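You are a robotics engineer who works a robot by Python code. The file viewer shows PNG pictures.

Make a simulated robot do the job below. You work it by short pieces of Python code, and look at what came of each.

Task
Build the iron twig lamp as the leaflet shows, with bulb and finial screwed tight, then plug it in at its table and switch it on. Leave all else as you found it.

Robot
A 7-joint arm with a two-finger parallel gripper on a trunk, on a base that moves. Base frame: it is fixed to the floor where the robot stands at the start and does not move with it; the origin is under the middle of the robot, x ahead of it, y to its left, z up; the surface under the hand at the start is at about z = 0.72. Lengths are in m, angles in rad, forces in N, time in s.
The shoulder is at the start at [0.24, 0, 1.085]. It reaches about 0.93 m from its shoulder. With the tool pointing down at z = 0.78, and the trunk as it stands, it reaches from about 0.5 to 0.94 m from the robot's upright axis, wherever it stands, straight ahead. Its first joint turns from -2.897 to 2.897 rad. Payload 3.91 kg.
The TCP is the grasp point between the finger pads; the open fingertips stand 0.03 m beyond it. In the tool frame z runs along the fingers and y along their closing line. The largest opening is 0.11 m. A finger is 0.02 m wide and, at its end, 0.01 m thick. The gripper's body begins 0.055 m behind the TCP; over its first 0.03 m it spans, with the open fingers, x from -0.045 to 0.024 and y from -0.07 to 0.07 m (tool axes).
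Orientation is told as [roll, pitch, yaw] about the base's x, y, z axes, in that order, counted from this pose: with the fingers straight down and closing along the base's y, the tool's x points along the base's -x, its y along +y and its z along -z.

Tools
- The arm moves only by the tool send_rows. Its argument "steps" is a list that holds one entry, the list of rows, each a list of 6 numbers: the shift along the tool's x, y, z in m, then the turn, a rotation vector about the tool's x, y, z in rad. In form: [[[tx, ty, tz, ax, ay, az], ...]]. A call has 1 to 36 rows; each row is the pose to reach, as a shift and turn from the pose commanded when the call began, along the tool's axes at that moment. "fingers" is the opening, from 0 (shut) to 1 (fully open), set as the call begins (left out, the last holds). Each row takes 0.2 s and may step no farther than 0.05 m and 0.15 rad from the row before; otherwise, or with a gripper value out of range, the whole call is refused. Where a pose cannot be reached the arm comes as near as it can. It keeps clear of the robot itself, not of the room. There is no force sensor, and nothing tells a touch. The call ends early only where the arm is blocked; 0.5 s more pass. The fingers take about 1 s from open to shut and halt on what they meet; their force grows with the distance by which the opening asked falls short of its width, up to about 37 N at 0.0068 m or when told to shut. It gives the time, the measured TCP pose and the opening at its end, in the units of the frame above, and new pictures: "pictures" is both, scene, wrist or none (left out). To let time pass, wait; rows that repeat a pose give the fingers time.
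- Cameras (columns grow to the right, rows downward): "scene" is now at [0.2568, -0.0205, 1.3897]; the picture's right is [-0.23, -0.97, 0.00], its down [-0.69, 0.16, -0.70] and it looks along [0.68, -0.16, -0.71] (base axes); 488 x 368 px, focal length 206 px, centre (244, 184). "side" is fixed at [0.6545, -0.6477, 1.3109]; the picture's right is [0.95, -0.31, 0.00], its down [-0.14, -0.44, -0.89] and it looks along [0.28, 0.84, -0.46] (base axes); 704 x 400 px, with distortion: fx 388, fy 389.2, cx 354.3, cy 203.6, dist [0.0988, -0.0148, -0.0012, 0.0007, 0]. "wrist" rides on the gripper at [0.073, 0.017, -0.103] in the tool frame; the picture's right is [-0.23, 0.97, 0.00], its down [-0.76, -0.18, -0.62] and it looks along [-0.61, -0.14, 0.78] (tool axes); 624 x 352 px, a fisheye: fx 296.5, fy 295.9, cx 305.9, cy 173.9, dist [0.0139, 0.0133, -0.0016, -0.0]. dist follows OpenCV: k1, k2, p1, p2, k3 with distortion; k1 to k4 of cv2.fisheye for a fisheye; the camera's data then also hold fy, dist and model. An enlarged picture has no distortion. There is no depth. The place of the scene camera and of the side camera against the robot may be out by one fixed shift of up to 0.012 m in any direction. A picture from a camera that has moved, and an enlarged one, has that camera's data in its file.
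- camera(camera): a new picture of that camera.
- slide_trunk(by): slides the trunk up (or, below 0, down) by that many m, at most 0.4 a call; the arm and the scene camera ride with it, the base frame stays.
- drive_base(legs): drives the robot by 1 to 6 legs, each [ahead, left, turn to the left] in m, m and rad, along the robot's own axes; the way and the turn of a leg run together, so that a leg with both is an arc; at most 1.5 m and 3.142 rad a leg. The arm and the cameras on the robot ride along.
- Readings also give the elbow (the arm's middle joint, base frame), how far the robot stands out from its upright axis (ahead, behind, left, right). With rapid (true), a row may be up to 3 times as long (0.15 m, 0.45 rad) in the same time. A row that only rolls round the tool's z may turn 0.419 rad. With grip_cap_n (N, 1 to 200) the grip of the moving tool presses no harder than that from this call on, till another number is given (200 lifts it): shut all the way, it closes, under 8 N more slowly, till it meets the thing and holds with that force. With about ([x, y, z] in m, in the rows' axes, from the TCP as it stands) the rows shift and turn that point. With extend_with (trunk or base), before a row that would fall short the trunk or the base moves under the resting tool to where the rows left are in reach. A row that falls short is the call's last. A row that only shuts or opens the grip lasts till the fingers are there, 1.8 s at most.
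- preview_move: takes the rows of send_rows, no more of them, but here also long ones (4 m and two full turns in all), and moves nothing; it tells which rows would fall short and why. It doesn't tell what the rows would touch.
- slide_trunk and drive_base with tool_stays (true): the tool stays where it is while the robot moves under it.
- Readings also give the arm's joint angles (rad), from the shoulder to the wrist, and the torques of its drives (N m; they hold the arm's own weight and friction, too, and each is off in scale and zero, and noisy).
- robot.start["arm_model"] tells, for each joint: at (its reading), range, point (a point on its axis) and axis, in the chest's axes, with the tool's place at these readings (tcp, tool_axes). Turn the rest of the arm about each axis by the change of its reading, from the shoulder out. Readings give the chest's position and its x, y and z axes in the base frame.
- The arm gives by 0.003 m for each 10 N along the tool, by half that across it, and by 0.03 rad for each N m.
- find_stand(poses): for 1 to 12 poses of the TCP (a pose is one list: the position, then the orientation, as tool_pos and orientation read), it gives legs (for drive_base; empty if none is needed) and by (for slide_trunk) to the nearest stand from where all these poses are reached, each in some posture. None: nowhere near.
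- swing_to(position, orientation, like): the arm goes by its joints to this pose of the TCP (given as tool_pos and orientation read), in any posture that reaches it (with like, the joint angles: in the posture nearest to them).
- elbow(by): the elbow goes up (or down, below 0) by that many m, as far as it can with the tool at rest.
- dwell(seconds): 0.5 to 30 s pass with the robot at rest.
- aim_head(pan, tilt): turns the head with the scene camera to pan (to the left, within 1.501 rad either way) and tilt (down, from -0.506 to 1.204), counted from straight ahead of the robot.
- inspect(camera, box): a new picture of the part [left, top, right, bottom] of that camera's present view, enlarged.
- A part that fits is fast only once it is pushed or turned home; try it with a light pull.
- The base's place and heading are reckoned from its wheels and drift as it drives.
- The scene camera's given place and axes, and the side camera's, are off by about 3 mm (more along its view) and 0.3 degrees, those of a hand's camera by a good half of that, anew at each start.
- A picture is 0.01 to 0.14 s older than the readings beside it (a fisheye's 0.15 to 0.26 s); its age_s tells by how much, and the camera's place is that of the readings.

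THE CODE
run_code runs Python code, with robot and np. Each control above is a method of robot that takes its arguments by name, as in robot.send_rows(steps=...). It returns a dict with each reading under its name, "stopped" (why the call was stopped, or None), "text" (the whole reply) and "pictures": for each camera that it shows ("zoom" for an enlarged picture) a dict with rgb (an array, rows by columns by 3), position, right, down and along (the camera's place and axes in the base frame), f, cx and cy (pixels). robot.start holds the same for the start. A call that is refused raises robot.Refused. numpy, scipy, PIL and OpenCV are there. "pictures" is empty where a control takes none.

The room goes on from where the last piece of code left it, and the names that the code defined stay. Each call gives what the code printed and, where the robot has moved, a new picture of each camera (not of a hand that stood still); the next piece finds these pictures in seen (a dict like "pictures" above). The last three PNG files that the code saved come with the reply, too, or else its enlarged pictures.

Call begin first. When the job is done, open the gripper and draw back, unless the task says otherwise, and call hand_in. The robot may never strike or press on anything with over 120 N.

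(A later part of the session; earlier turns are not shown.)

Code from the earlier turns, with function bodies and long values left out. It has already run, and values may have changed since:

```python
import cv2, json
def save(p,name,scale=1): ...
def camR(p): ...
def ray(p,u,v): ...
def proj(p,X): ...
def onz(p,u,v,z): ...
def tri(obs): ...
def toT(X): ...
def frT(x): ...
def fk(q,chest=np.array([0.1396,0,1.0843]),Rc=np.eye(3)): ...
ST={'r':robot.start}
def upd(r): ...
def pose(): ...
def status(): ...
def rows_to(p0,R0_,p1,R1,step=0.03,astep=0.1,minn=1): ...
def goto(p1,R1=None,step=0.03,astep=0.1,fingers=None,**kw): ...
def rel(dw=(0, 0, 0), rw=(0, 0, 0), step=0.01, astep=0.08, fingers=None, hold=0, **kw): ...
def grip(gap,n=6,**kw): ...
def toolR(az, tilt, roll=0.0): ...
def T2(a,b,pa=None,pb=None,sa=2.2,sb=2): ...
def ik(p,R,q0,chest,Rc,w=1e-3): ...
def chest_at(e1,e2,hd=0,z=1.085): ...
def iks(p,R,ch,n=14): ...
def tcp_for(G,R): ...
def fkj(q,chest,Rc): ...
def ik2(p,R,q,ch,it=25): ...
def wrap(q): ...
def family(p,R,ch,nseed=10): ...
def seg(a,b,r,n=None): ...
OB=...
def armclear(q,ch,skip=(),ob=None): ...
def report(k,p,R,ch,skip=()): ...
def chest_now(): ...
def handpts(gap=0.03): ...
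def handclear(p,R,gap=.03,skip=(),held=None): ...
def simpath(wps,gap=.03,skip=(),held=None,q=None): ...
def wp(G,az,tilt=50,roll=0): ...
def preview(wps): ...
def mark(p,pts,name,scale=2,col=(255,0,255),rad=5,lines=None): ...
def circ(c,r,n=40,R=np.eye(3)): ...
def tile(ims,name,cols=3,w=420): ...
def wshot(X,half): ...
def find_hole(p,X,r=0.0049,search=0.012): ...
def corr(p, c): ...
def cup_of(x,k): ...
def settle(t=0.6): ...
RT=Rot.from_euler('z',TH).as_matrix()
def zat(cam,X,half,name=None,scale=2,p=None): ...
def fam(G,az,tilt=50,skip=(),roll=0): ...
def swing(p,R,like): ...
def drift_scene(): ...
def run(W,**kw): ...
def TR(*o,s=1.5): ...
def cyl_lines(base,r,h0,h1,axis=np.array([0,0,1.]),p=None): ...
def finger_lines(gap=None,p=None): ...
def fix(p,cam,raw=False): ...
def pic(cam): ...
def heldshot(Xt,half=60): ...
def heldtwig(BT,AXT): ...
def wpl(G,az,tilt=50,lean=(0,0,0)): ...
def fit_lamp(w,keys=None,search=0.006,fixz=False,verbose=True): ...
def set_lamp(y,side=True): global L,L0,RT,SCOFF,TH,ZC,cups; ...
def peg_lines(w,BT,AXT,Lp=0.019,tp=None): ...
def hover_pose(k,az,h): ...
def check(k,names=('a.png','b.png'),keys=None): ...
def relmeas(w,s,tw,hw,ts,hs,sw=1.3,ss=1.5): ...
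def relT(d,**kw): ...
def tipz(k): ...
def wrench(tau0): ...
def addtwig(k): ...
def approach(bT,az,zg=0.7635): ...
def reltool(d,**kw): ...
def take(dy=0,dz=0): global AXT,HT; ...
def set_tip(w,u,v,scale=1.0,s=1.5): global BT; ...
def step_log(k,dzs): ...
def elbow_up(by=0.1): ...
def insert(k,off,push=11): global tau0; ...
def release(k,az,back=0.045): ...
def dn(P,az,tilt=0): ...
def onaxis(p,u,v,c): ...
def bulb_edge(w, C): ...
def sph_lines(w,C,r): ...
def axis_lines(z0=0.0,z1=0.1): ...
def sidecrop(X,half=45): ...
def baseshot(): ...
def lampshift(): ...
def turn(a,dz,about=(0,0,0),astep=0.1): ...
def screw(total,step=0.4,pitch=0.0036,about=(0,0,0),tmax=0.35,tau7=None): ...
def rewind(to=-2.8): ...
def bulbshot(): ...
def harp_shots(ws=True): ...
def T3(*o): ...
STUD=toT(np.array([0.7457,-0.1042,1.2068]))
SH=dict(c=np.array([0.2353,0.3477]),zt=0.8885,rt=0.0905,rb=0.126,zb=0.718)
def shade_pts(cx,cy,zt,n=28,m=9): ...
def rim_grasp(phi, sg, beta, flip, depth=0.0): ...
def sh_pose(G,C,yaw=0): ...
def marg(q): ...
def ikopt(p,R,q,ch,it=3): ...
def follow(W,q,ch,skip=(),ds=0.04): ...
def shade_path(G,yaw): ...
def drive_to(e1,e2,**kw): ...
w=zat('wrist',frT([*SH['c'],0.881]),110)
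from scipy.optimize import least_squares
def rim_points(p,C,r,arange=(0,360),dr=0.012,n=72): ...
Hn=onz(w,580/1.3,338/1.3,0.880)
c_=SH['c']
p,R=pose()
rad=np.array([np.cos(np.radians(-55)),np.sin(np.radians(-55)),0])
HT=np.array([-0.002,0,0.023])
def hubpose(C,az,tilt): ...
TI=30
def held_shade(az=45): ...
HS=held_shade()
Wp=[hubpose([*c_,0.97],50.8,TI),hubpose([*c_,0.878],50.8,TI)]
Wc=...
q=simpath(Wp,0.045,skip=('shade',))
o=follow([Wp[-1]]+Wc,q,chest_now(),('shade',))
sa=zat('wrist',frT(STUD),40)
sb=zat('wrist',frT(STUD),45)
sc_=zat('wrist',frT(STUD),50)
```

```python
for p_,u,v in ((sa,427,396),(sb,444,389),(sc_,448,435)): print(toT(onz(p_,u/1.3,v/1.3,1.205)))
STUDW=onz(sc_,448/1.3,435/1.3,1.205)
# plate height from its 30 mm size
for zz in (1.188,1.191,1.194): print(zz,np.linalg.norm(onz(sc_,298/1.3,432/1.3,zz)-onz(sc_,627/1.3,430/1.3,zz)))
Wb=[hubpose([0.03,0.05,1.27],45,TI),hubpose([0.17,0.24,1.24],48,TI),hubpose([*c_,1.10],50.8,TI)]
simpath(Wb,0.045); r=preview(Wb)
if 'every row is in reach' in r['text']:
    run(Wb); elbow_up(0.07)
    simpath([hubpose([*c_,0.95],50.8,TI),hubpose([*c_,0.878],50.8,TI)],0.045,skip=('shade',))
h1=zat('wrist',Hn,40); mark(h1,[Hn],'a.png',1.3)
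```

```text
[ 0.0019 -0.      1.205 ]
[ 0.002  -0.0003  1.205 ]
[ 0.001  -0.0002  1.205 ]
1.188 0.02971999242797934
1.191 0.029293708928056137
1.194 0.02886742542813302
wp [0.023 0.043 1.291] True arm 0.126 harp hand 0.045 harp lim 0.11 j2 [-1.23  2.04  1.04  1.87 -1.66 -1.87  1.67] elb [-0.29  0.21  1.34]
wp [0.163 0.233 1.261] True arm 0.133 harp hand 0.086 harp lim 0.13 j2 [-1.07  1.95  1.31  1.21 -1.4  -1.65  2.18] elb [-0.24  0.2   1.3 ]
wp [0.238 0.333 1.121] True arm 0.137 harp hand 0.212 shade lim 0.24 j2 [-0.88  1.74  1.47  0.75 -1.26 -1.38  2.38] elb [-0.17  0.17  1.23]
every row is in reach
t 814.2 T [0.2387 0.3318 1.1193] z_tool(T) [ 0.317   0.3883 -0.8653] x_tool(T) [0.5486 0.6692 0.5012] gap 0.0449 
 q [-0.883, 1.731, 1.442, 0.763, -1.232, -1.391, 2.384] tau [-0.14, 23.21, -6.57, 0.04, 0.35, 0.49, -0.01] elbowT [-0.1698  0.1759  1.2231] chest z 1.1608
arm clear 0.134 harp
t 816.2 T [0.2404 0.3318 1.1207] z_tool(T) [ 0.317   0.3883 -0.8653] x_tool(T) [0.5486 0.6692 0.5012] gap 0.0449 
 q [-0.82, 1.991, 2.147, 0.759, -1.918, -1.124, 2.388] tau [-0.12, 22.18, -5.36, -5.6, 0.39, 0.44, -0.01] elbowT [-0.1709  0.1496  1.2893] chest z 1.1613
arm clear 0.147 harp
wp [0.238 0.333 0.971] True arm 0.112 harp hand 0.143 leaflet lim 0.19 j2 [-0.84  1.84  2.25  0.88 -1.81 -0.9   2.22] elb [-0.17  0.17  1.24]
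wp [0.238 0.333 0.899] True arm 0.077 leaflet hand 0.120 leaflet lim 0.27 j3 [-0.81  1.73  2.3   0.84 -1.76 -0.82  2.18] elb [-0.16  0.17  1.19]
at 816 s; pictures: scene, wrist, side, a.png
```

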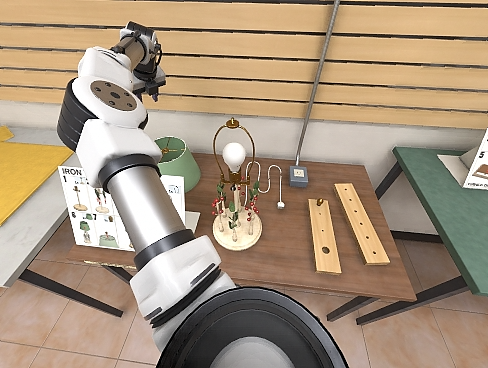

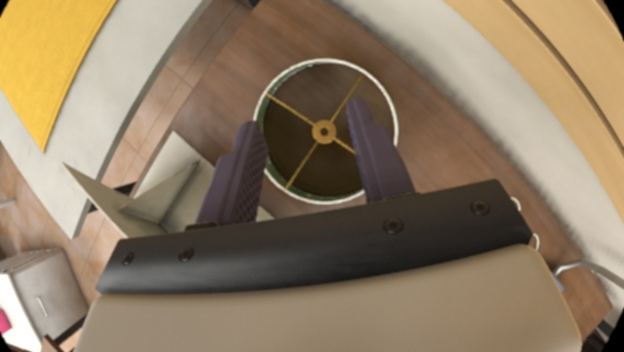

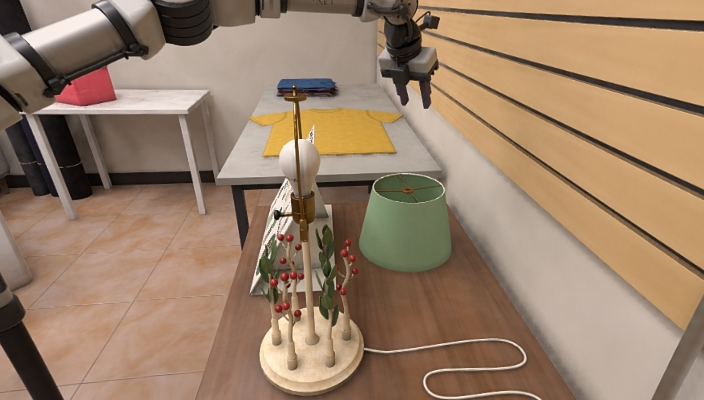

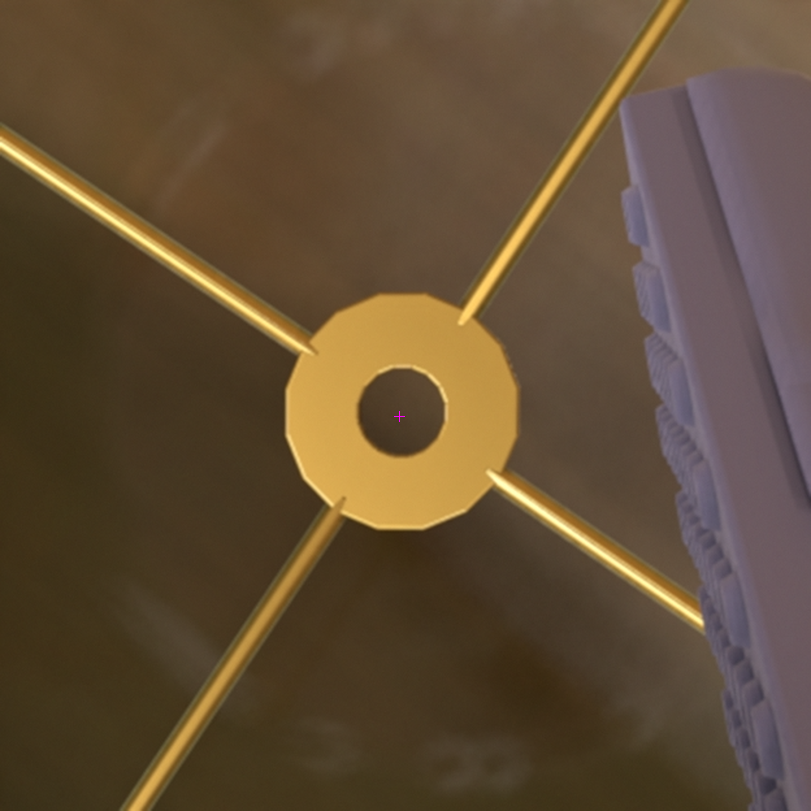

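```python
Hn=onz(h1,402/1.3,411/1.3,0.880); c_=SH['c']=toT(Hn)[:2]; print(c_)
for uv in ((0,138),(672,0),(703,618),(130,810)):
    P_=onz(h1,uv[0]/1.3,uv[1]/1.3,0.883); d=toT(P_)-toT(Hn); print(np.degrees(np.arctan2(d[1],d[0])),np.hypot(*d[:2]))
run([hubpose([*c_,0.93],50.8,TI)]); run([hubpose([*c_,0.897],50.8,TI)],step=0.01)
def hub_shots(X,zz=None):
    p,R=pose(); g=ST['r']['finger_gap']/2
    cor=[p+R@np.array([x,y,0.03]) for x in (-.01,.01) for y in (-g,g)]
    w=zat('wrist',X,75); mark(w,[X,p+R@HT]+cor,'a.png',1.3)
    s=zat('side',X+[0,0,0.01],30); mark(s,[X,p+R@HT]+cor,'b.png',1.5)
    return w,s
h2,hs2=hub_shots(Hn)
```

```text
[0.2449 0.3413]
95.35864099848133 0.060852918373977306
5.926317194404174 0.05910554324392139
-84.69639379889044 0.04582419538763062
-174.85745011547428 0.0616715294457907
t 818.4 T [0.2369 0.3323 0.9504] z_tool(T) [ 0.317   0.3883 -0.8653] x_tool(T) [0.5486 0.6692 0.5012] gap 0.0449 
 q [-0.866, 1.77, 2.154, 0.885, -1.676, -0.923, 2.19] tau [0.18, 22.62, -5.82, -4.27, 0.39, 0.5, 0.03] elbowT [-0.1731  0.1704  1.2178] chest z 1.1621
arm clear 0.111 shade
t 820.2 T [0.2385 0.3355 0.9175] z_tool(T) [ 0.3146  0.3846 -0.8678] x_tool(T) [0.5468 0.6739 0.4969] gap 0.0449 
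 q [-0.85, 1.707, 2.154, 0.836, -1.646, -0.897, 2.192] tau [-0.18, 23.71, -5.61, -4.23, 0.36, 0.42, 0.0] elbowT [-0.1644  0.1764  1.1882] chest z 1.1621
arm clear 0.081 shade
at 820 s; pictures: scene, wrist, side, a.png, b.png
```

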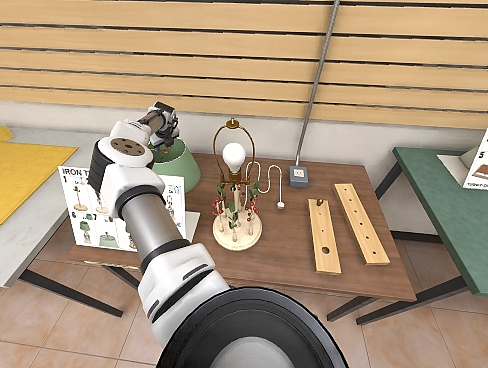

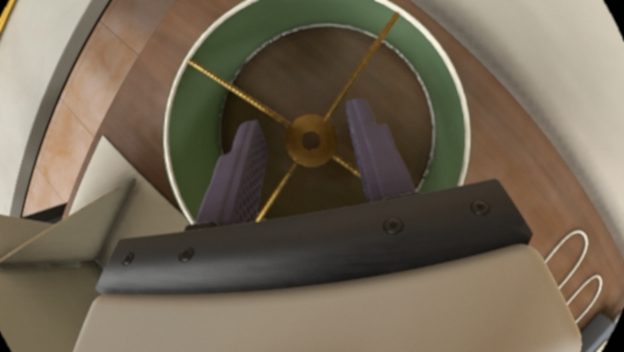

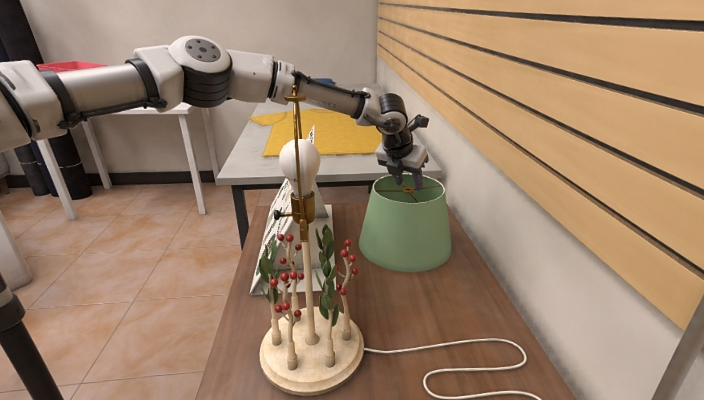

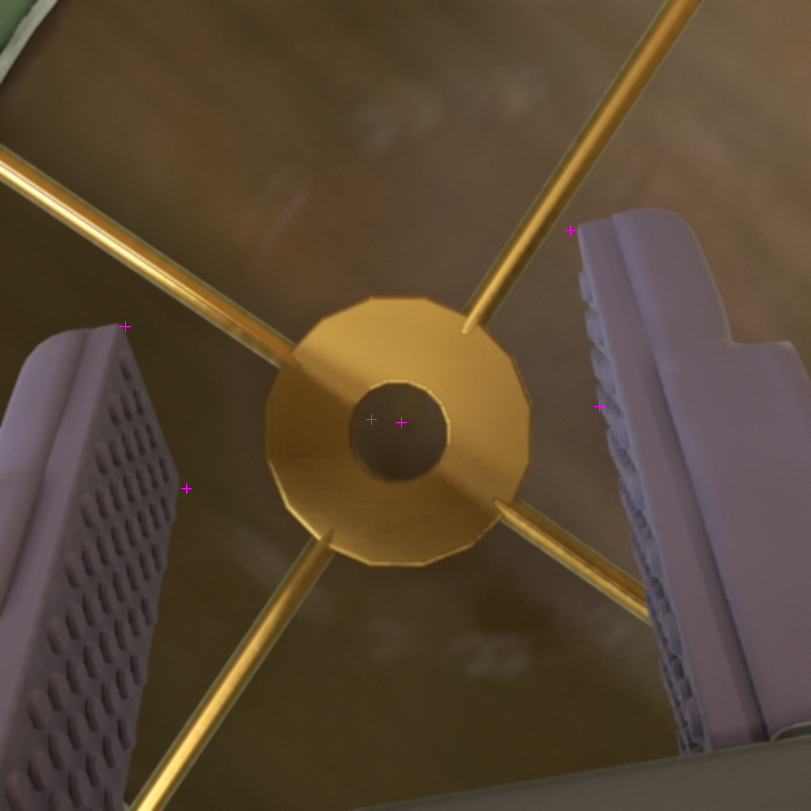

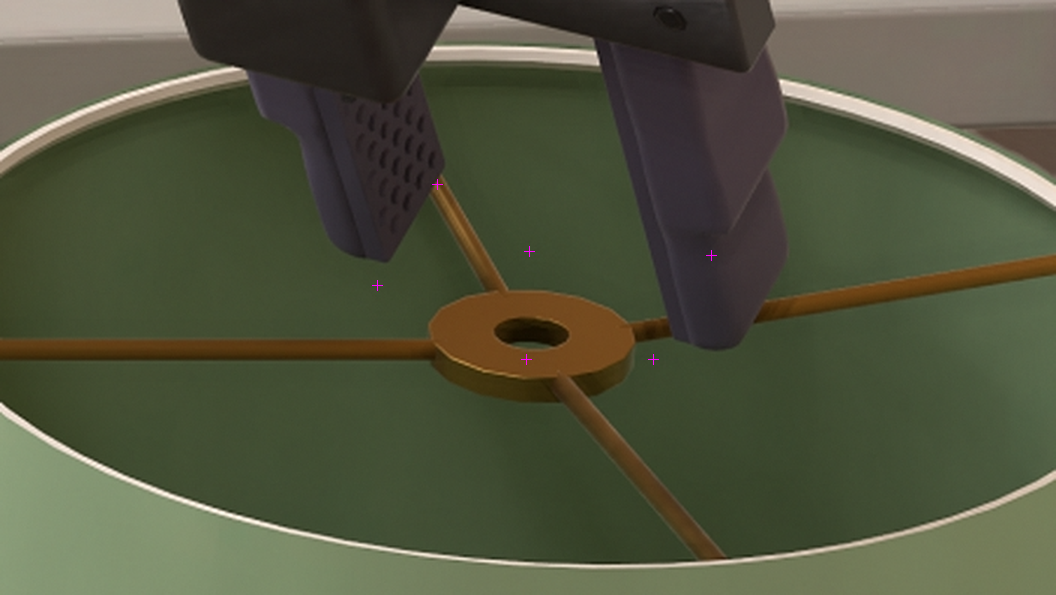

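```python
Hn=onz(h2,399/1.3,431/1.3,0.8803); c_=SH['c']=toT(Hn)[:2]; print(c_)
def fine(pR,tol=0.0007,n=4):
    for i in range(n):
        e=pR[0]-pose()[0]
        if np.linalg.norm(e)<tol: break
        rel(e); settle()
    print('fine err',(pR[0]-pose()[0])@RT)
tau0=np.array(ST['r']['joint torques'])
tg=hubpose([*c_,0.8783],50.6,TI)
run([tg],step=0.005); fine(tg); print(wrench(tau0))
grip(0.037,5); settle()
h3,hs3=hub_shots(Hn); p,R=pose(); print('hub in tool',R.T@(Hn-[0,0,.002]-p))
```

```text
[0.244  0.3409]
t 822.0 T [0.2394 0.3329 0.8997] z_tool(T) [ 0.314   0.3806 -0.8698] x_tool(T) [0.548  0.6754 0.4934] gap 0.0449 
 q [-0.845, 1.677, 2.157, 0.827, -1.625, -0.881, 2.178] tau [-0.22, 23.5, -5.76, -4.27, 0.36, 0.39, 0.03] elbowT [-0.1625  0.1724  1.1797] chest z 1.1621
arm clear 0.062 shade
fine err [-0.0004  0.0016  0.0012]
[-5.0624 -2.3846  3.0305]
hub in tool [-0.0004 -0.0014  0.0224]
at 828 s; pictures: scene, wrist, side, a.png, b.png
```

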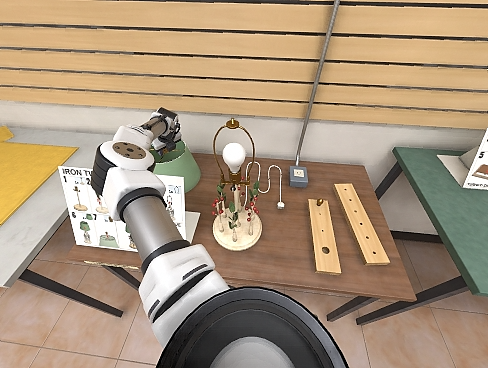

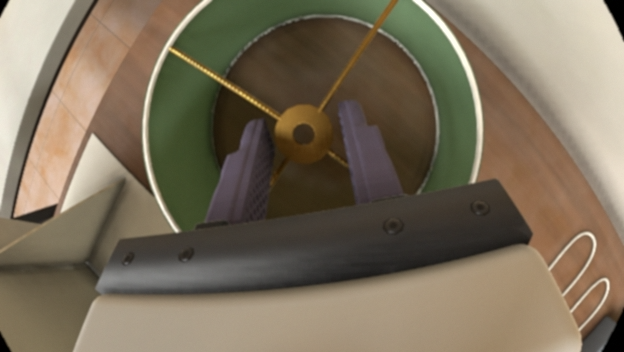

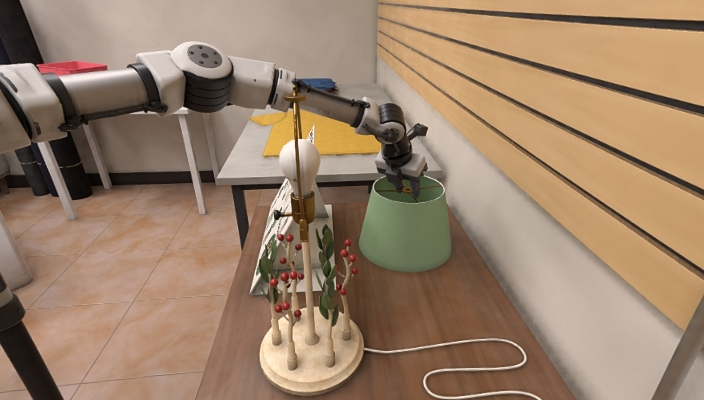

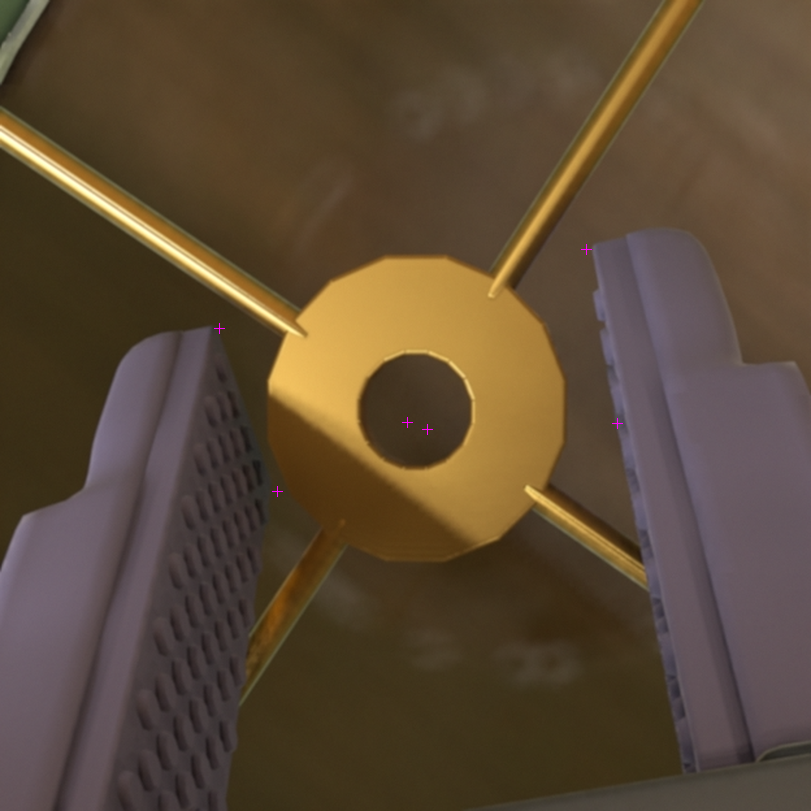

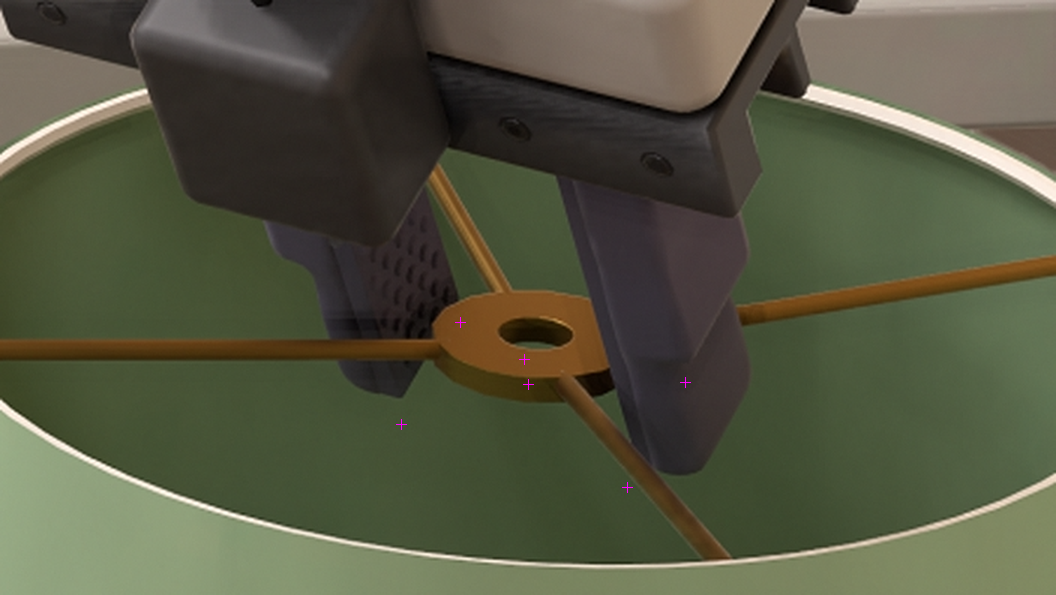

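```python
tau0=np.array(ST['r']['joint torques'])
grip(0,8,grip_cap_n=15); settle(); status(); print(wrench(tau0))
h4,hs4=hub_shots(Hn)
s=zat('side',frT([*c_,0.81]),100); mark(s,[],'c.png',1.5,lines=[circ(frT([c_[0]+.0014,c_[1]+.002,0.889]),0.0905),circ(frT([c_[0]+.0014,c_[1]+.002,0.719]),0.126)])
```

```text
t 831.4 T [0.2383 0.3321 0.8978] z_tool(T) [ 0.3201  0.3857 -0.8653] x_tool(T) [0.5445 0.6725 0.5012] gap 0.0245 
 q [-0.853, 1.682, 2.157, 0.852, -1.611, -0.873, 2.155] tau [-0.37, 23.45, -5.62, -4.82, 0.41, 0.23, 0.02] elbowT [-0.1656  0.1751  1.1843] chest z 1.1621
[-2.3716 -1.8948  0.8251]
at 831 s; pictures: scene, wrist, side, a.png, b.png, c.png
```

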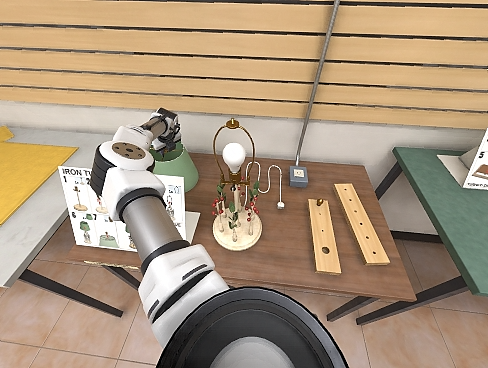

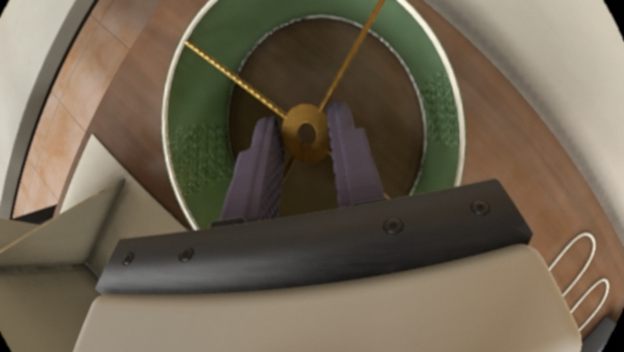

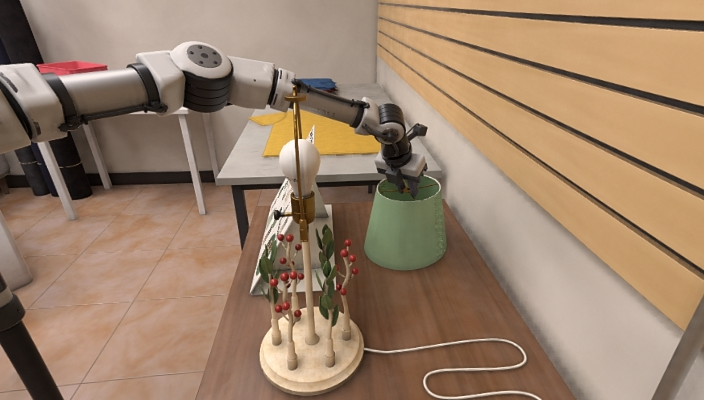

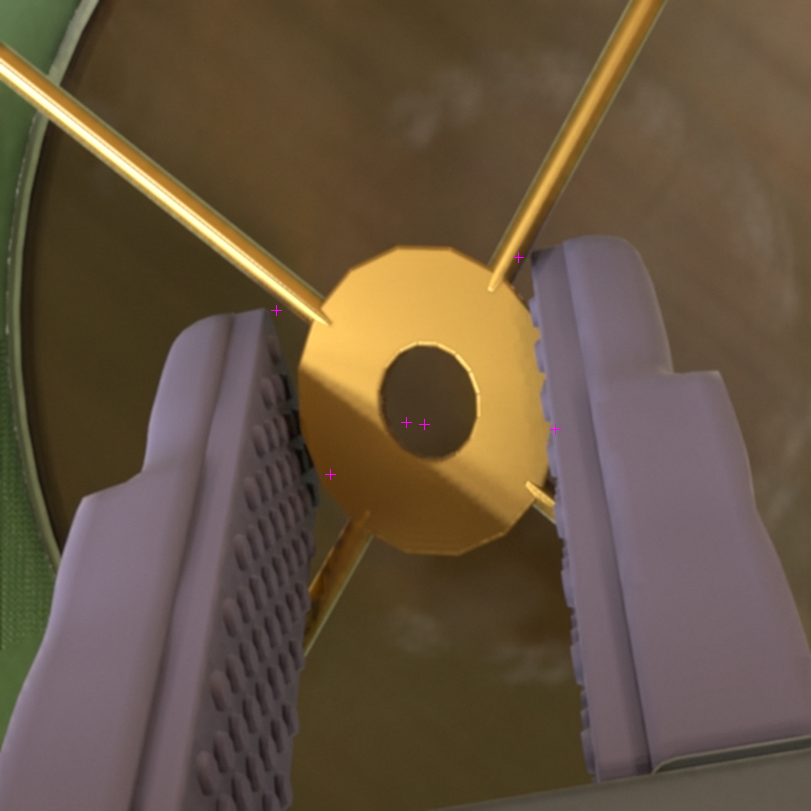

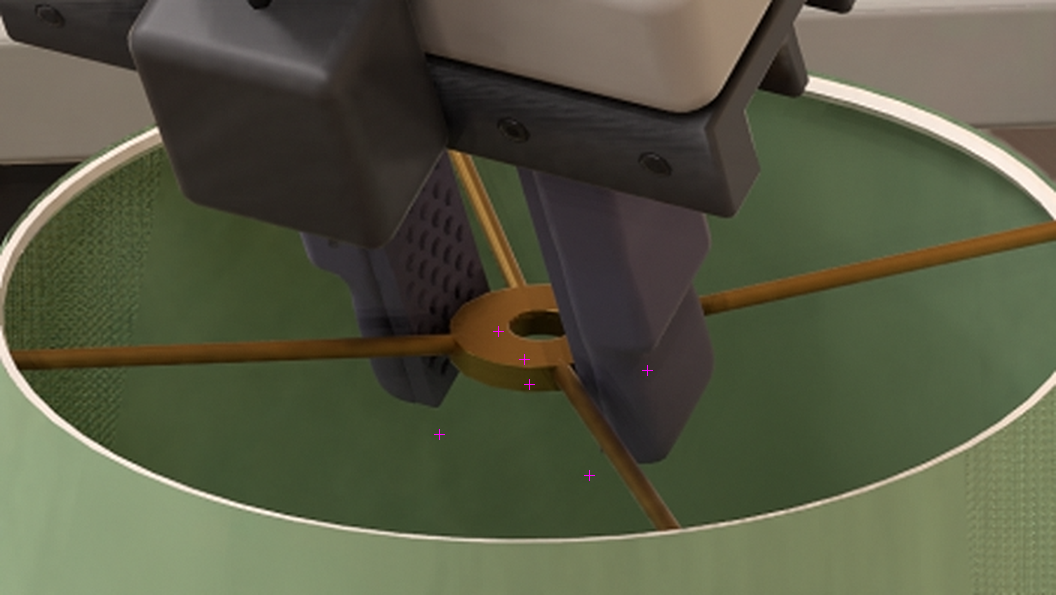

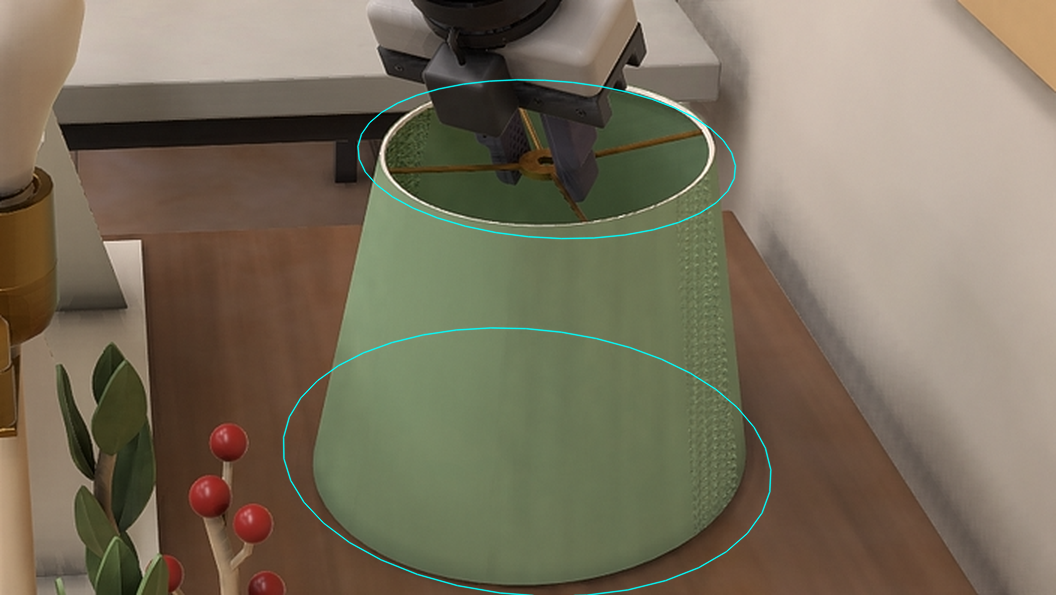

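```python
grip(0.038,6); settle()
h5=zat('wrist',Hn,75); Hn=onz(h5,*[312,312],0.8803) if False else Hn
mark(h5,[Hn,pose()[0]+pose()[1]@HT],'c.png',1.3)
tau0=np.array(ST['r']['joint torques'])
grip(0,10,grip_cap_n=9); settle(); status(); print(wrench(tau0))
h4,hs4=hub_shots(Hn)
```

```text
t 837.4 T [0.2371 0.3325 0.8992] z_tool(T) [ 0.322   0.3841 -0.8653] x_tool(T) [0.5492 0.6687 0.5012] gap 0.0271 
 q [-0.857, 1.684, 2.157, 0.859, -1.606, -0.871, 2.157] tau [-0.41, 21.4, -5.3, -3.56, 0.15, 0.17, 0.03] elbowT [-0.1652  0.1771  1.1836] chest z 1.1621
[ 2.6038 -0.2515  0.9954]
at 837 s; pictures: scene, wrist, side, c.png, a.png, b.png
```

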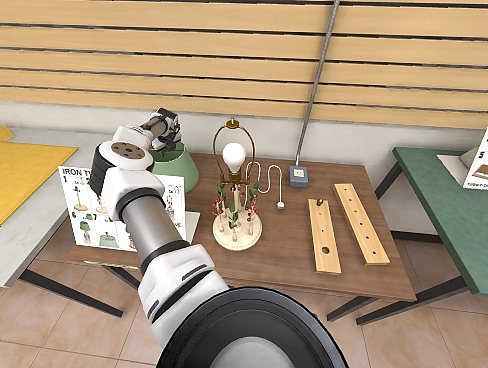

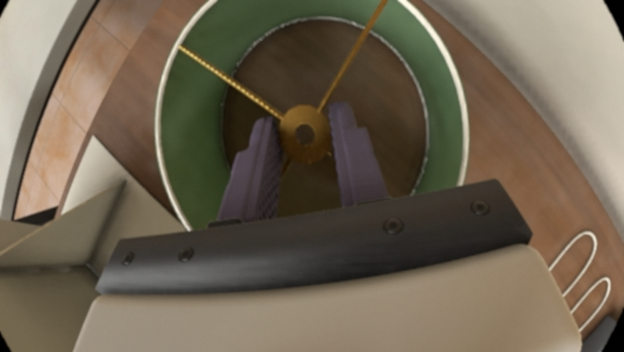

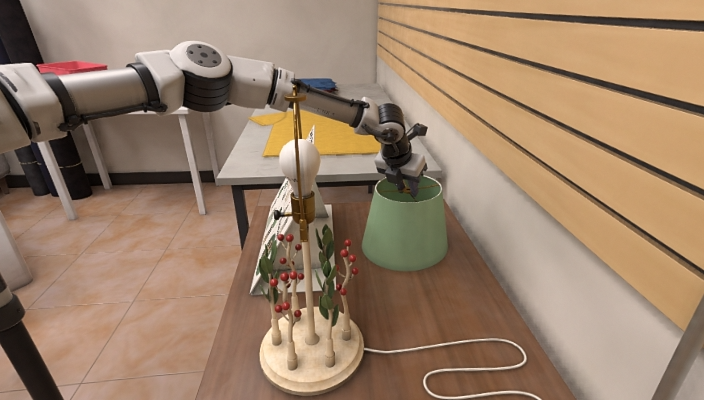

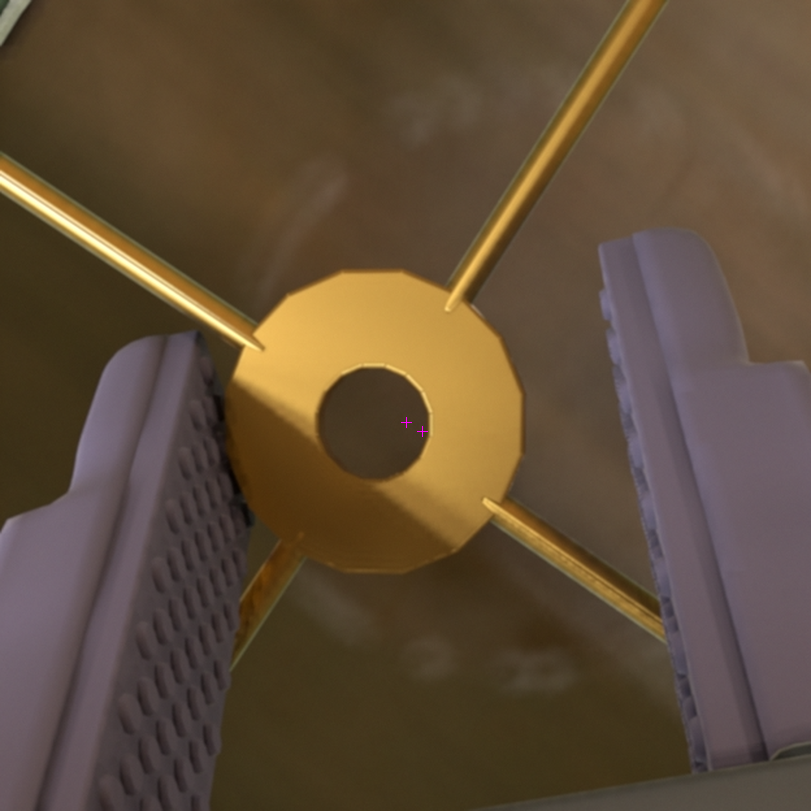

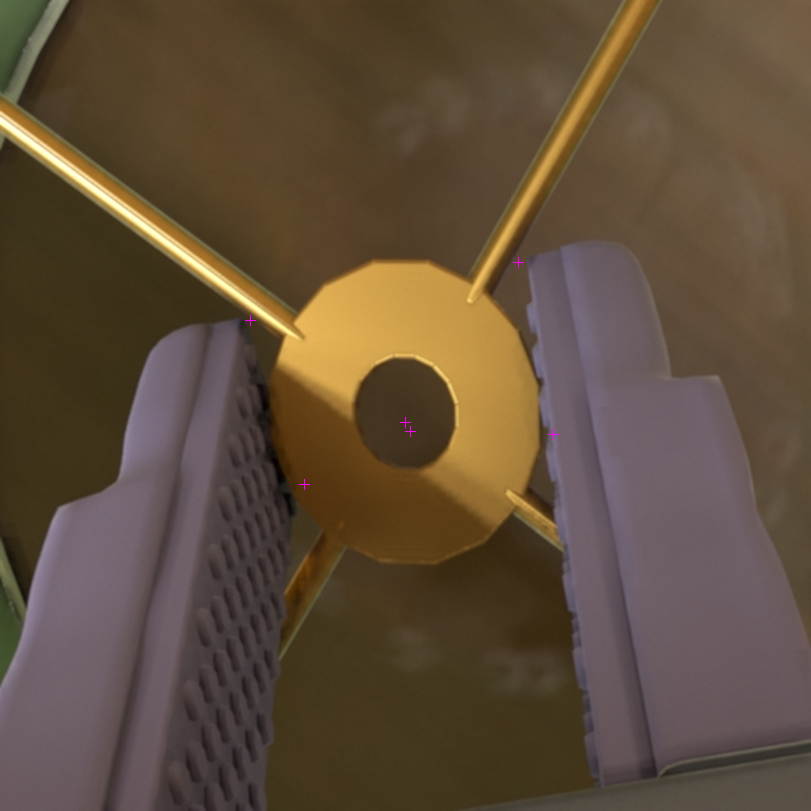

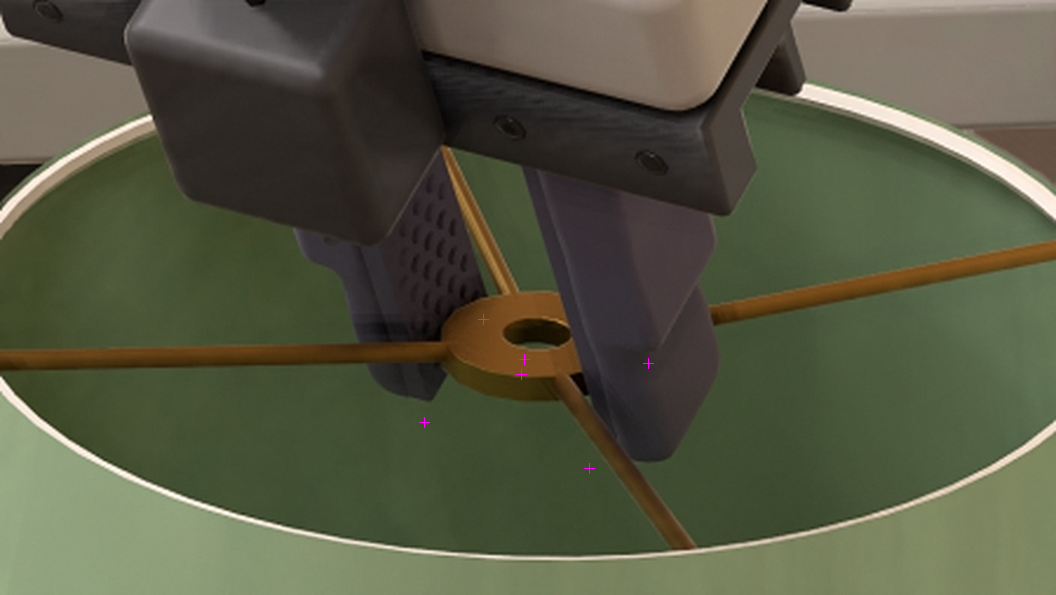

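```python
def hub_px(name=None):
    p,R=pose(); w=zat('wrist',p+R@HT,45)
    if name: save(w,name,1.3)
    return w
wa=hub_px('a.png')
relT([0,0,0.015],step=0.004); status()
wb=hub_px('b.png'); settle(4)
wc=hub_px('c.png'); status()
import numpy as _n
def shift(a,b):
    A=cv2.cvtColor(a['rgb'],cv2.COLOR_RGB2GRAY).astype(np.float32); B=cv2.cvtColor(b['rgb'],cv2.COLOR_RGB2GRAY).astype(np.float32)
    t=A[150:450,200:420]; r=cv2.matchTemplate(B,t,cv2.TM_CCOEFF_NORMED); y,x=np.unravel_index(r.argmax(),r.shape); return x-200,y-150,r.max()
print(shift(wa,wb),shift(wb,wc))
```

```text
t 839.2 T [0.2357 0.3315 0.9138] z_tool(T) [ 0.322   0.3841 -0.8653] x_tool(T) [0.5492 0.6687 0.5012] gap 0.0253 
 q [-0.867, 1.707, 2.14, 0.876, -1.607, -0.892, 2.159] tau [-0.45, 24.23, -6.55, -4.89, 0.46, 0.52, -0.02] elbowT [-0.1696  0.178   1.1935] chest z 1.1621
t 843.2 T [0.2359 0.3316 0.9137] z_tool(T) [ 0.318   0.3863 -0.8658] x_tool(T) [0.5489 0.6696 0.5003] gap 0.0224 
 q [-0.866, 1.705, 2.14, 0.873, -1.609, -0.894, 2.162] tau [-0.29, 24.12, -6.29, -4.48, 0.43, 0.53, -0.01] elbowT [-0.1696  0.178   1.1935] chest z 1.1621
(np.int64(-3), np.int64(1), np.float32(0.97817147)) (np.int64(-6), np.int64(1), np.float32(0.94003564))
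at 843 s; pictures: scene, wrist, side, a.png, b.png, c.png
```

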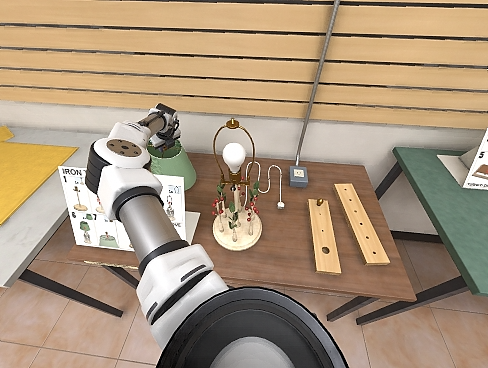

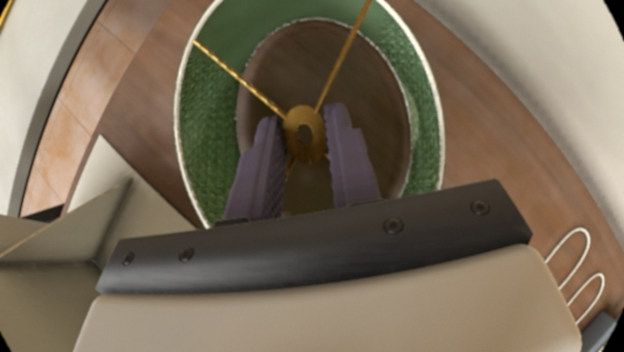

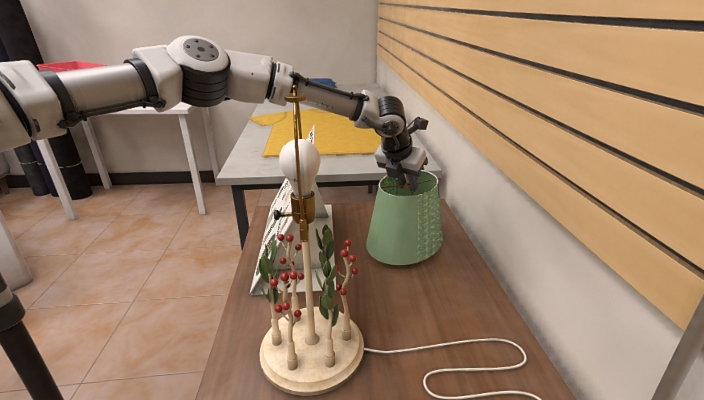

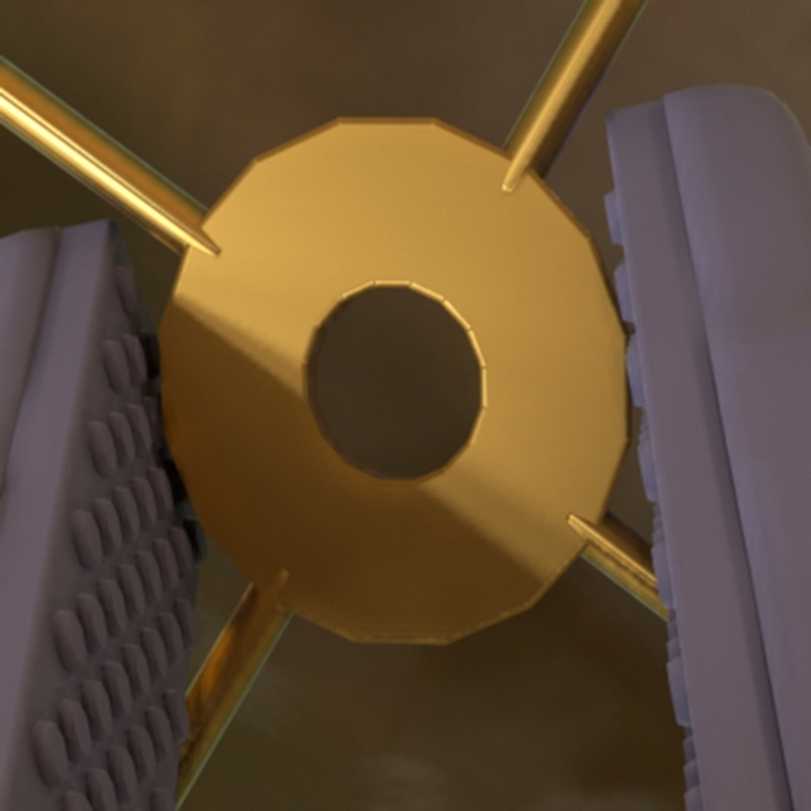

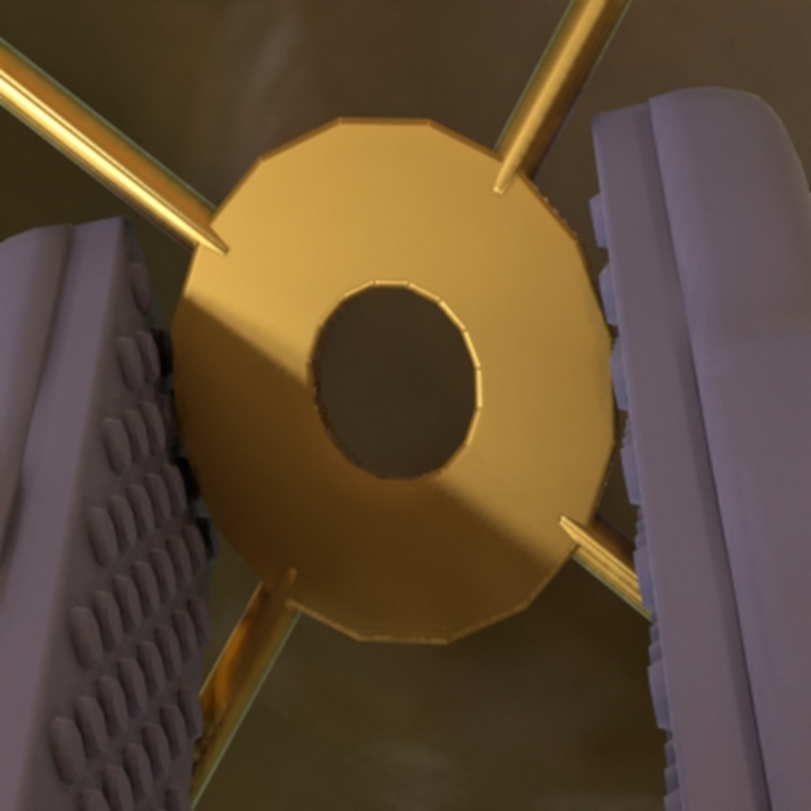

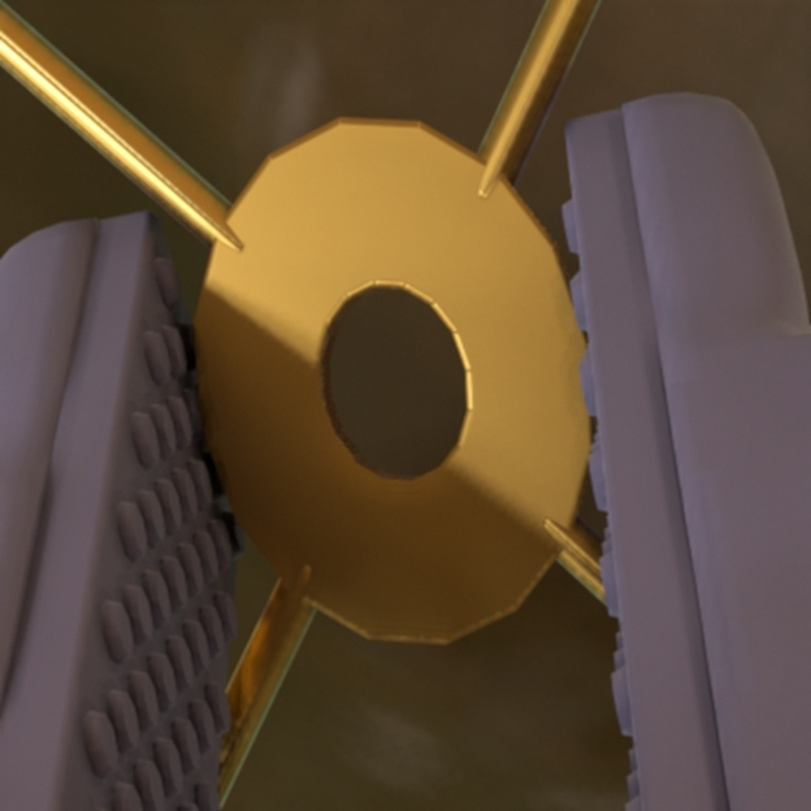

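```python
r=rel([0,0,-0.0145],step=0.005); print(r['finger_gap'],toT(pose()[0]))
r=grip(0.027,4); print(r['finger_gap'])
r=grip(0.031,4); print(r['finger_gap'])
r=grip(0.038,4); print(r['finger_gap']); settle(); status()
h5=zat('wrist',Hn,75); mark(h5,[Hn,pose()[0]+pose()[1]@HT],'a.png',1.3)
wf=pic('wrist')
def rimfit(p_,C):
    pts=rim_points(p_,np.r_[C[:2],0.886],0.088)
    P=np.array([toT(onz(p_,*uv,0.886)) for uv,a in pts])
    f=least_squares(lambda x:np.hypot(P[:,0]-x[0],P[:,1]-x[1])-x[2],[*toT(C)[:2],.088],loss='soft_l1',f_scale=.0005)
    print(len(P),f.x,'resid mm',np.round(f.fun*1000,1))
rimfit(wf,Hn)
s=zat('side',frT([*c_,0.81]),100); mark(s,[],'c.png',1.5,lines=[circ(frT([c_[0]+.0014,c_[1]+.002,0.889]),0.0905),circ(frT([c_[0]+.0014,c_[1]+.002,0.719]),0.126)])
```

```text
0.0222 [0.2353 0.3322 0.8991]
0.0274
0.0314
0.0383
t 848.7 T [0.2354 0.3322 0.8994] z_tool(T) [ 0.318   0.3863 -0.8658] x_tool(T) [0.5489 0.6696 0.5003] gap 0.0383 
 q [-0.862, 1.681, 2.142, 0.864, -1.592, -0.881, 2.157] tau [0.12, 23.15, -5.86, -4.19, 0.37, 0.4, -0.02] elbowT [-0.1689  0.1783  1.1838] chest z 1.1621
29 [0.2439 0.344  0.0793] resid mm [ 3.8  2.9  2.2  1.4  0.7  0.  -0.3 -0.8 -1.1 -1.3 -1.3 -1.1 -0.7 -0.4  0.3  1.   1.9  2.6  1.6  1.   0.3 -0.  -0.3 -0.6 -0.7 -0.7 -0.7 -0.3  0.1]
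at 849 s; pictures: scene, wrist, side, a.png, c.png
```

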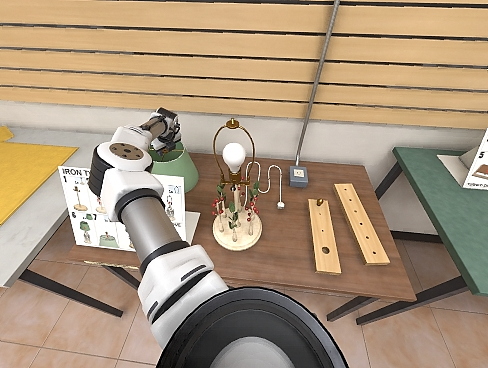

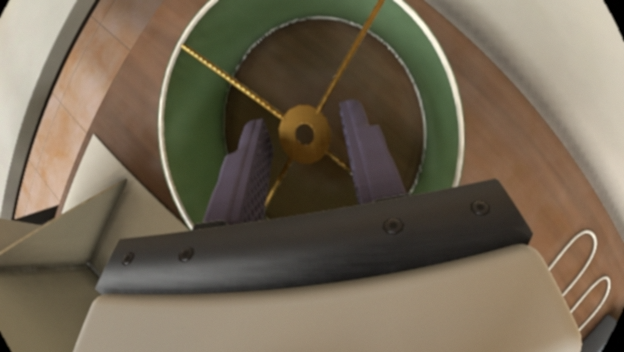

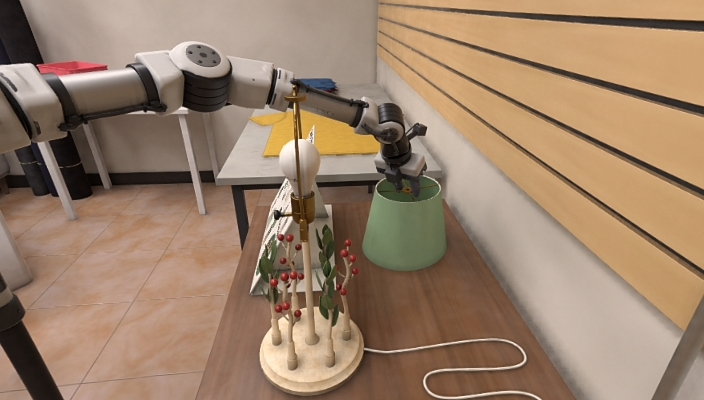

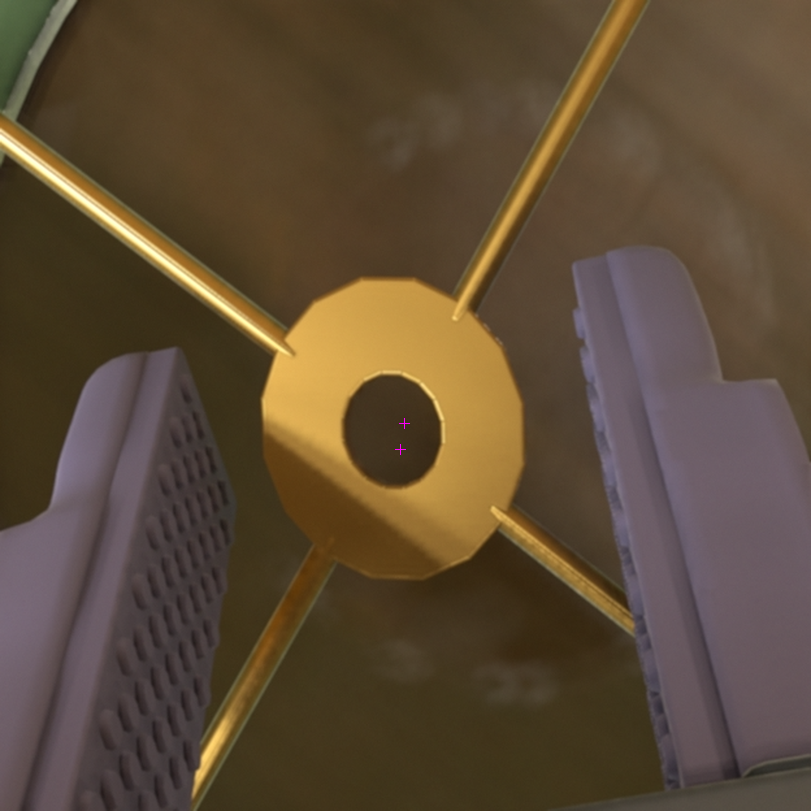

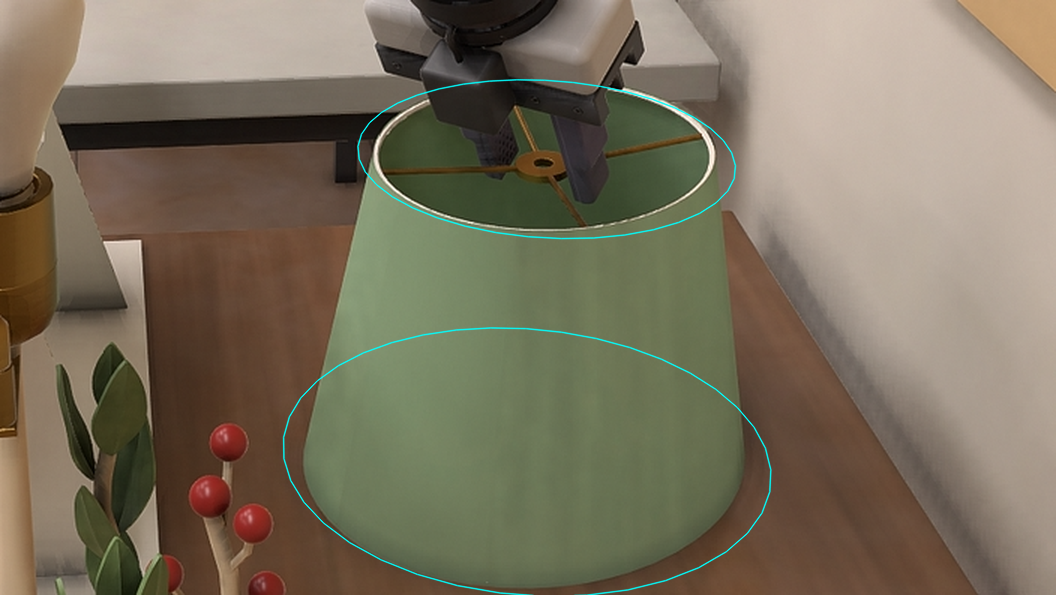

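```python
def oval():
    p_=pic('wrist'); pts=rim_points(p_,np.r_[Hn[:2],0.886],0.083,dr=0.018)
    P=np.array([toT(onz(p_,*uv,0.886)) for uv,a in pts]); a0=np.radians(50.6); U=np.array([[np.cos(a0),np.sin(a0)],[-np.sin(a0),np.cos(a0)]])
    f=least_squares(lambda x:(np.linalg.norm(((P[:,:2]-x[:2])@U.T)/x[2:],axis=1)-1)*.088,[*c_,.088,.085],loss='soft_l1',f_scale=.0005)
    print('t',ST['r']['time'],len(P),f.x,'rms',np.std(f.fun))
oval()
for t in (2,5,15):
    settle(t); oval()
h5=zat('wrist',Hn,75); mark(h5,[Hn,pose()[0]+pose()[1]@HT],'a.png',1.3)
```

```text
t 848.7 28 [0.2421 0.3415 0.0896 0.0784] rms 6.947655435912861e-05
t 850.7 28 [0.2421 0.3415 0.0896 0.0784] rms 6.653533649619128e-05
t 855.7 29 [0.2421 0.3414 0.0898 0.0784] rms 7.688715208516187e-05
t 870.7 29 [0.2421 0.3414 0.0898 0.0784] rms 8.171402206067123e-05
at 871 s; pictures: scene, wrist, side, a.png
```

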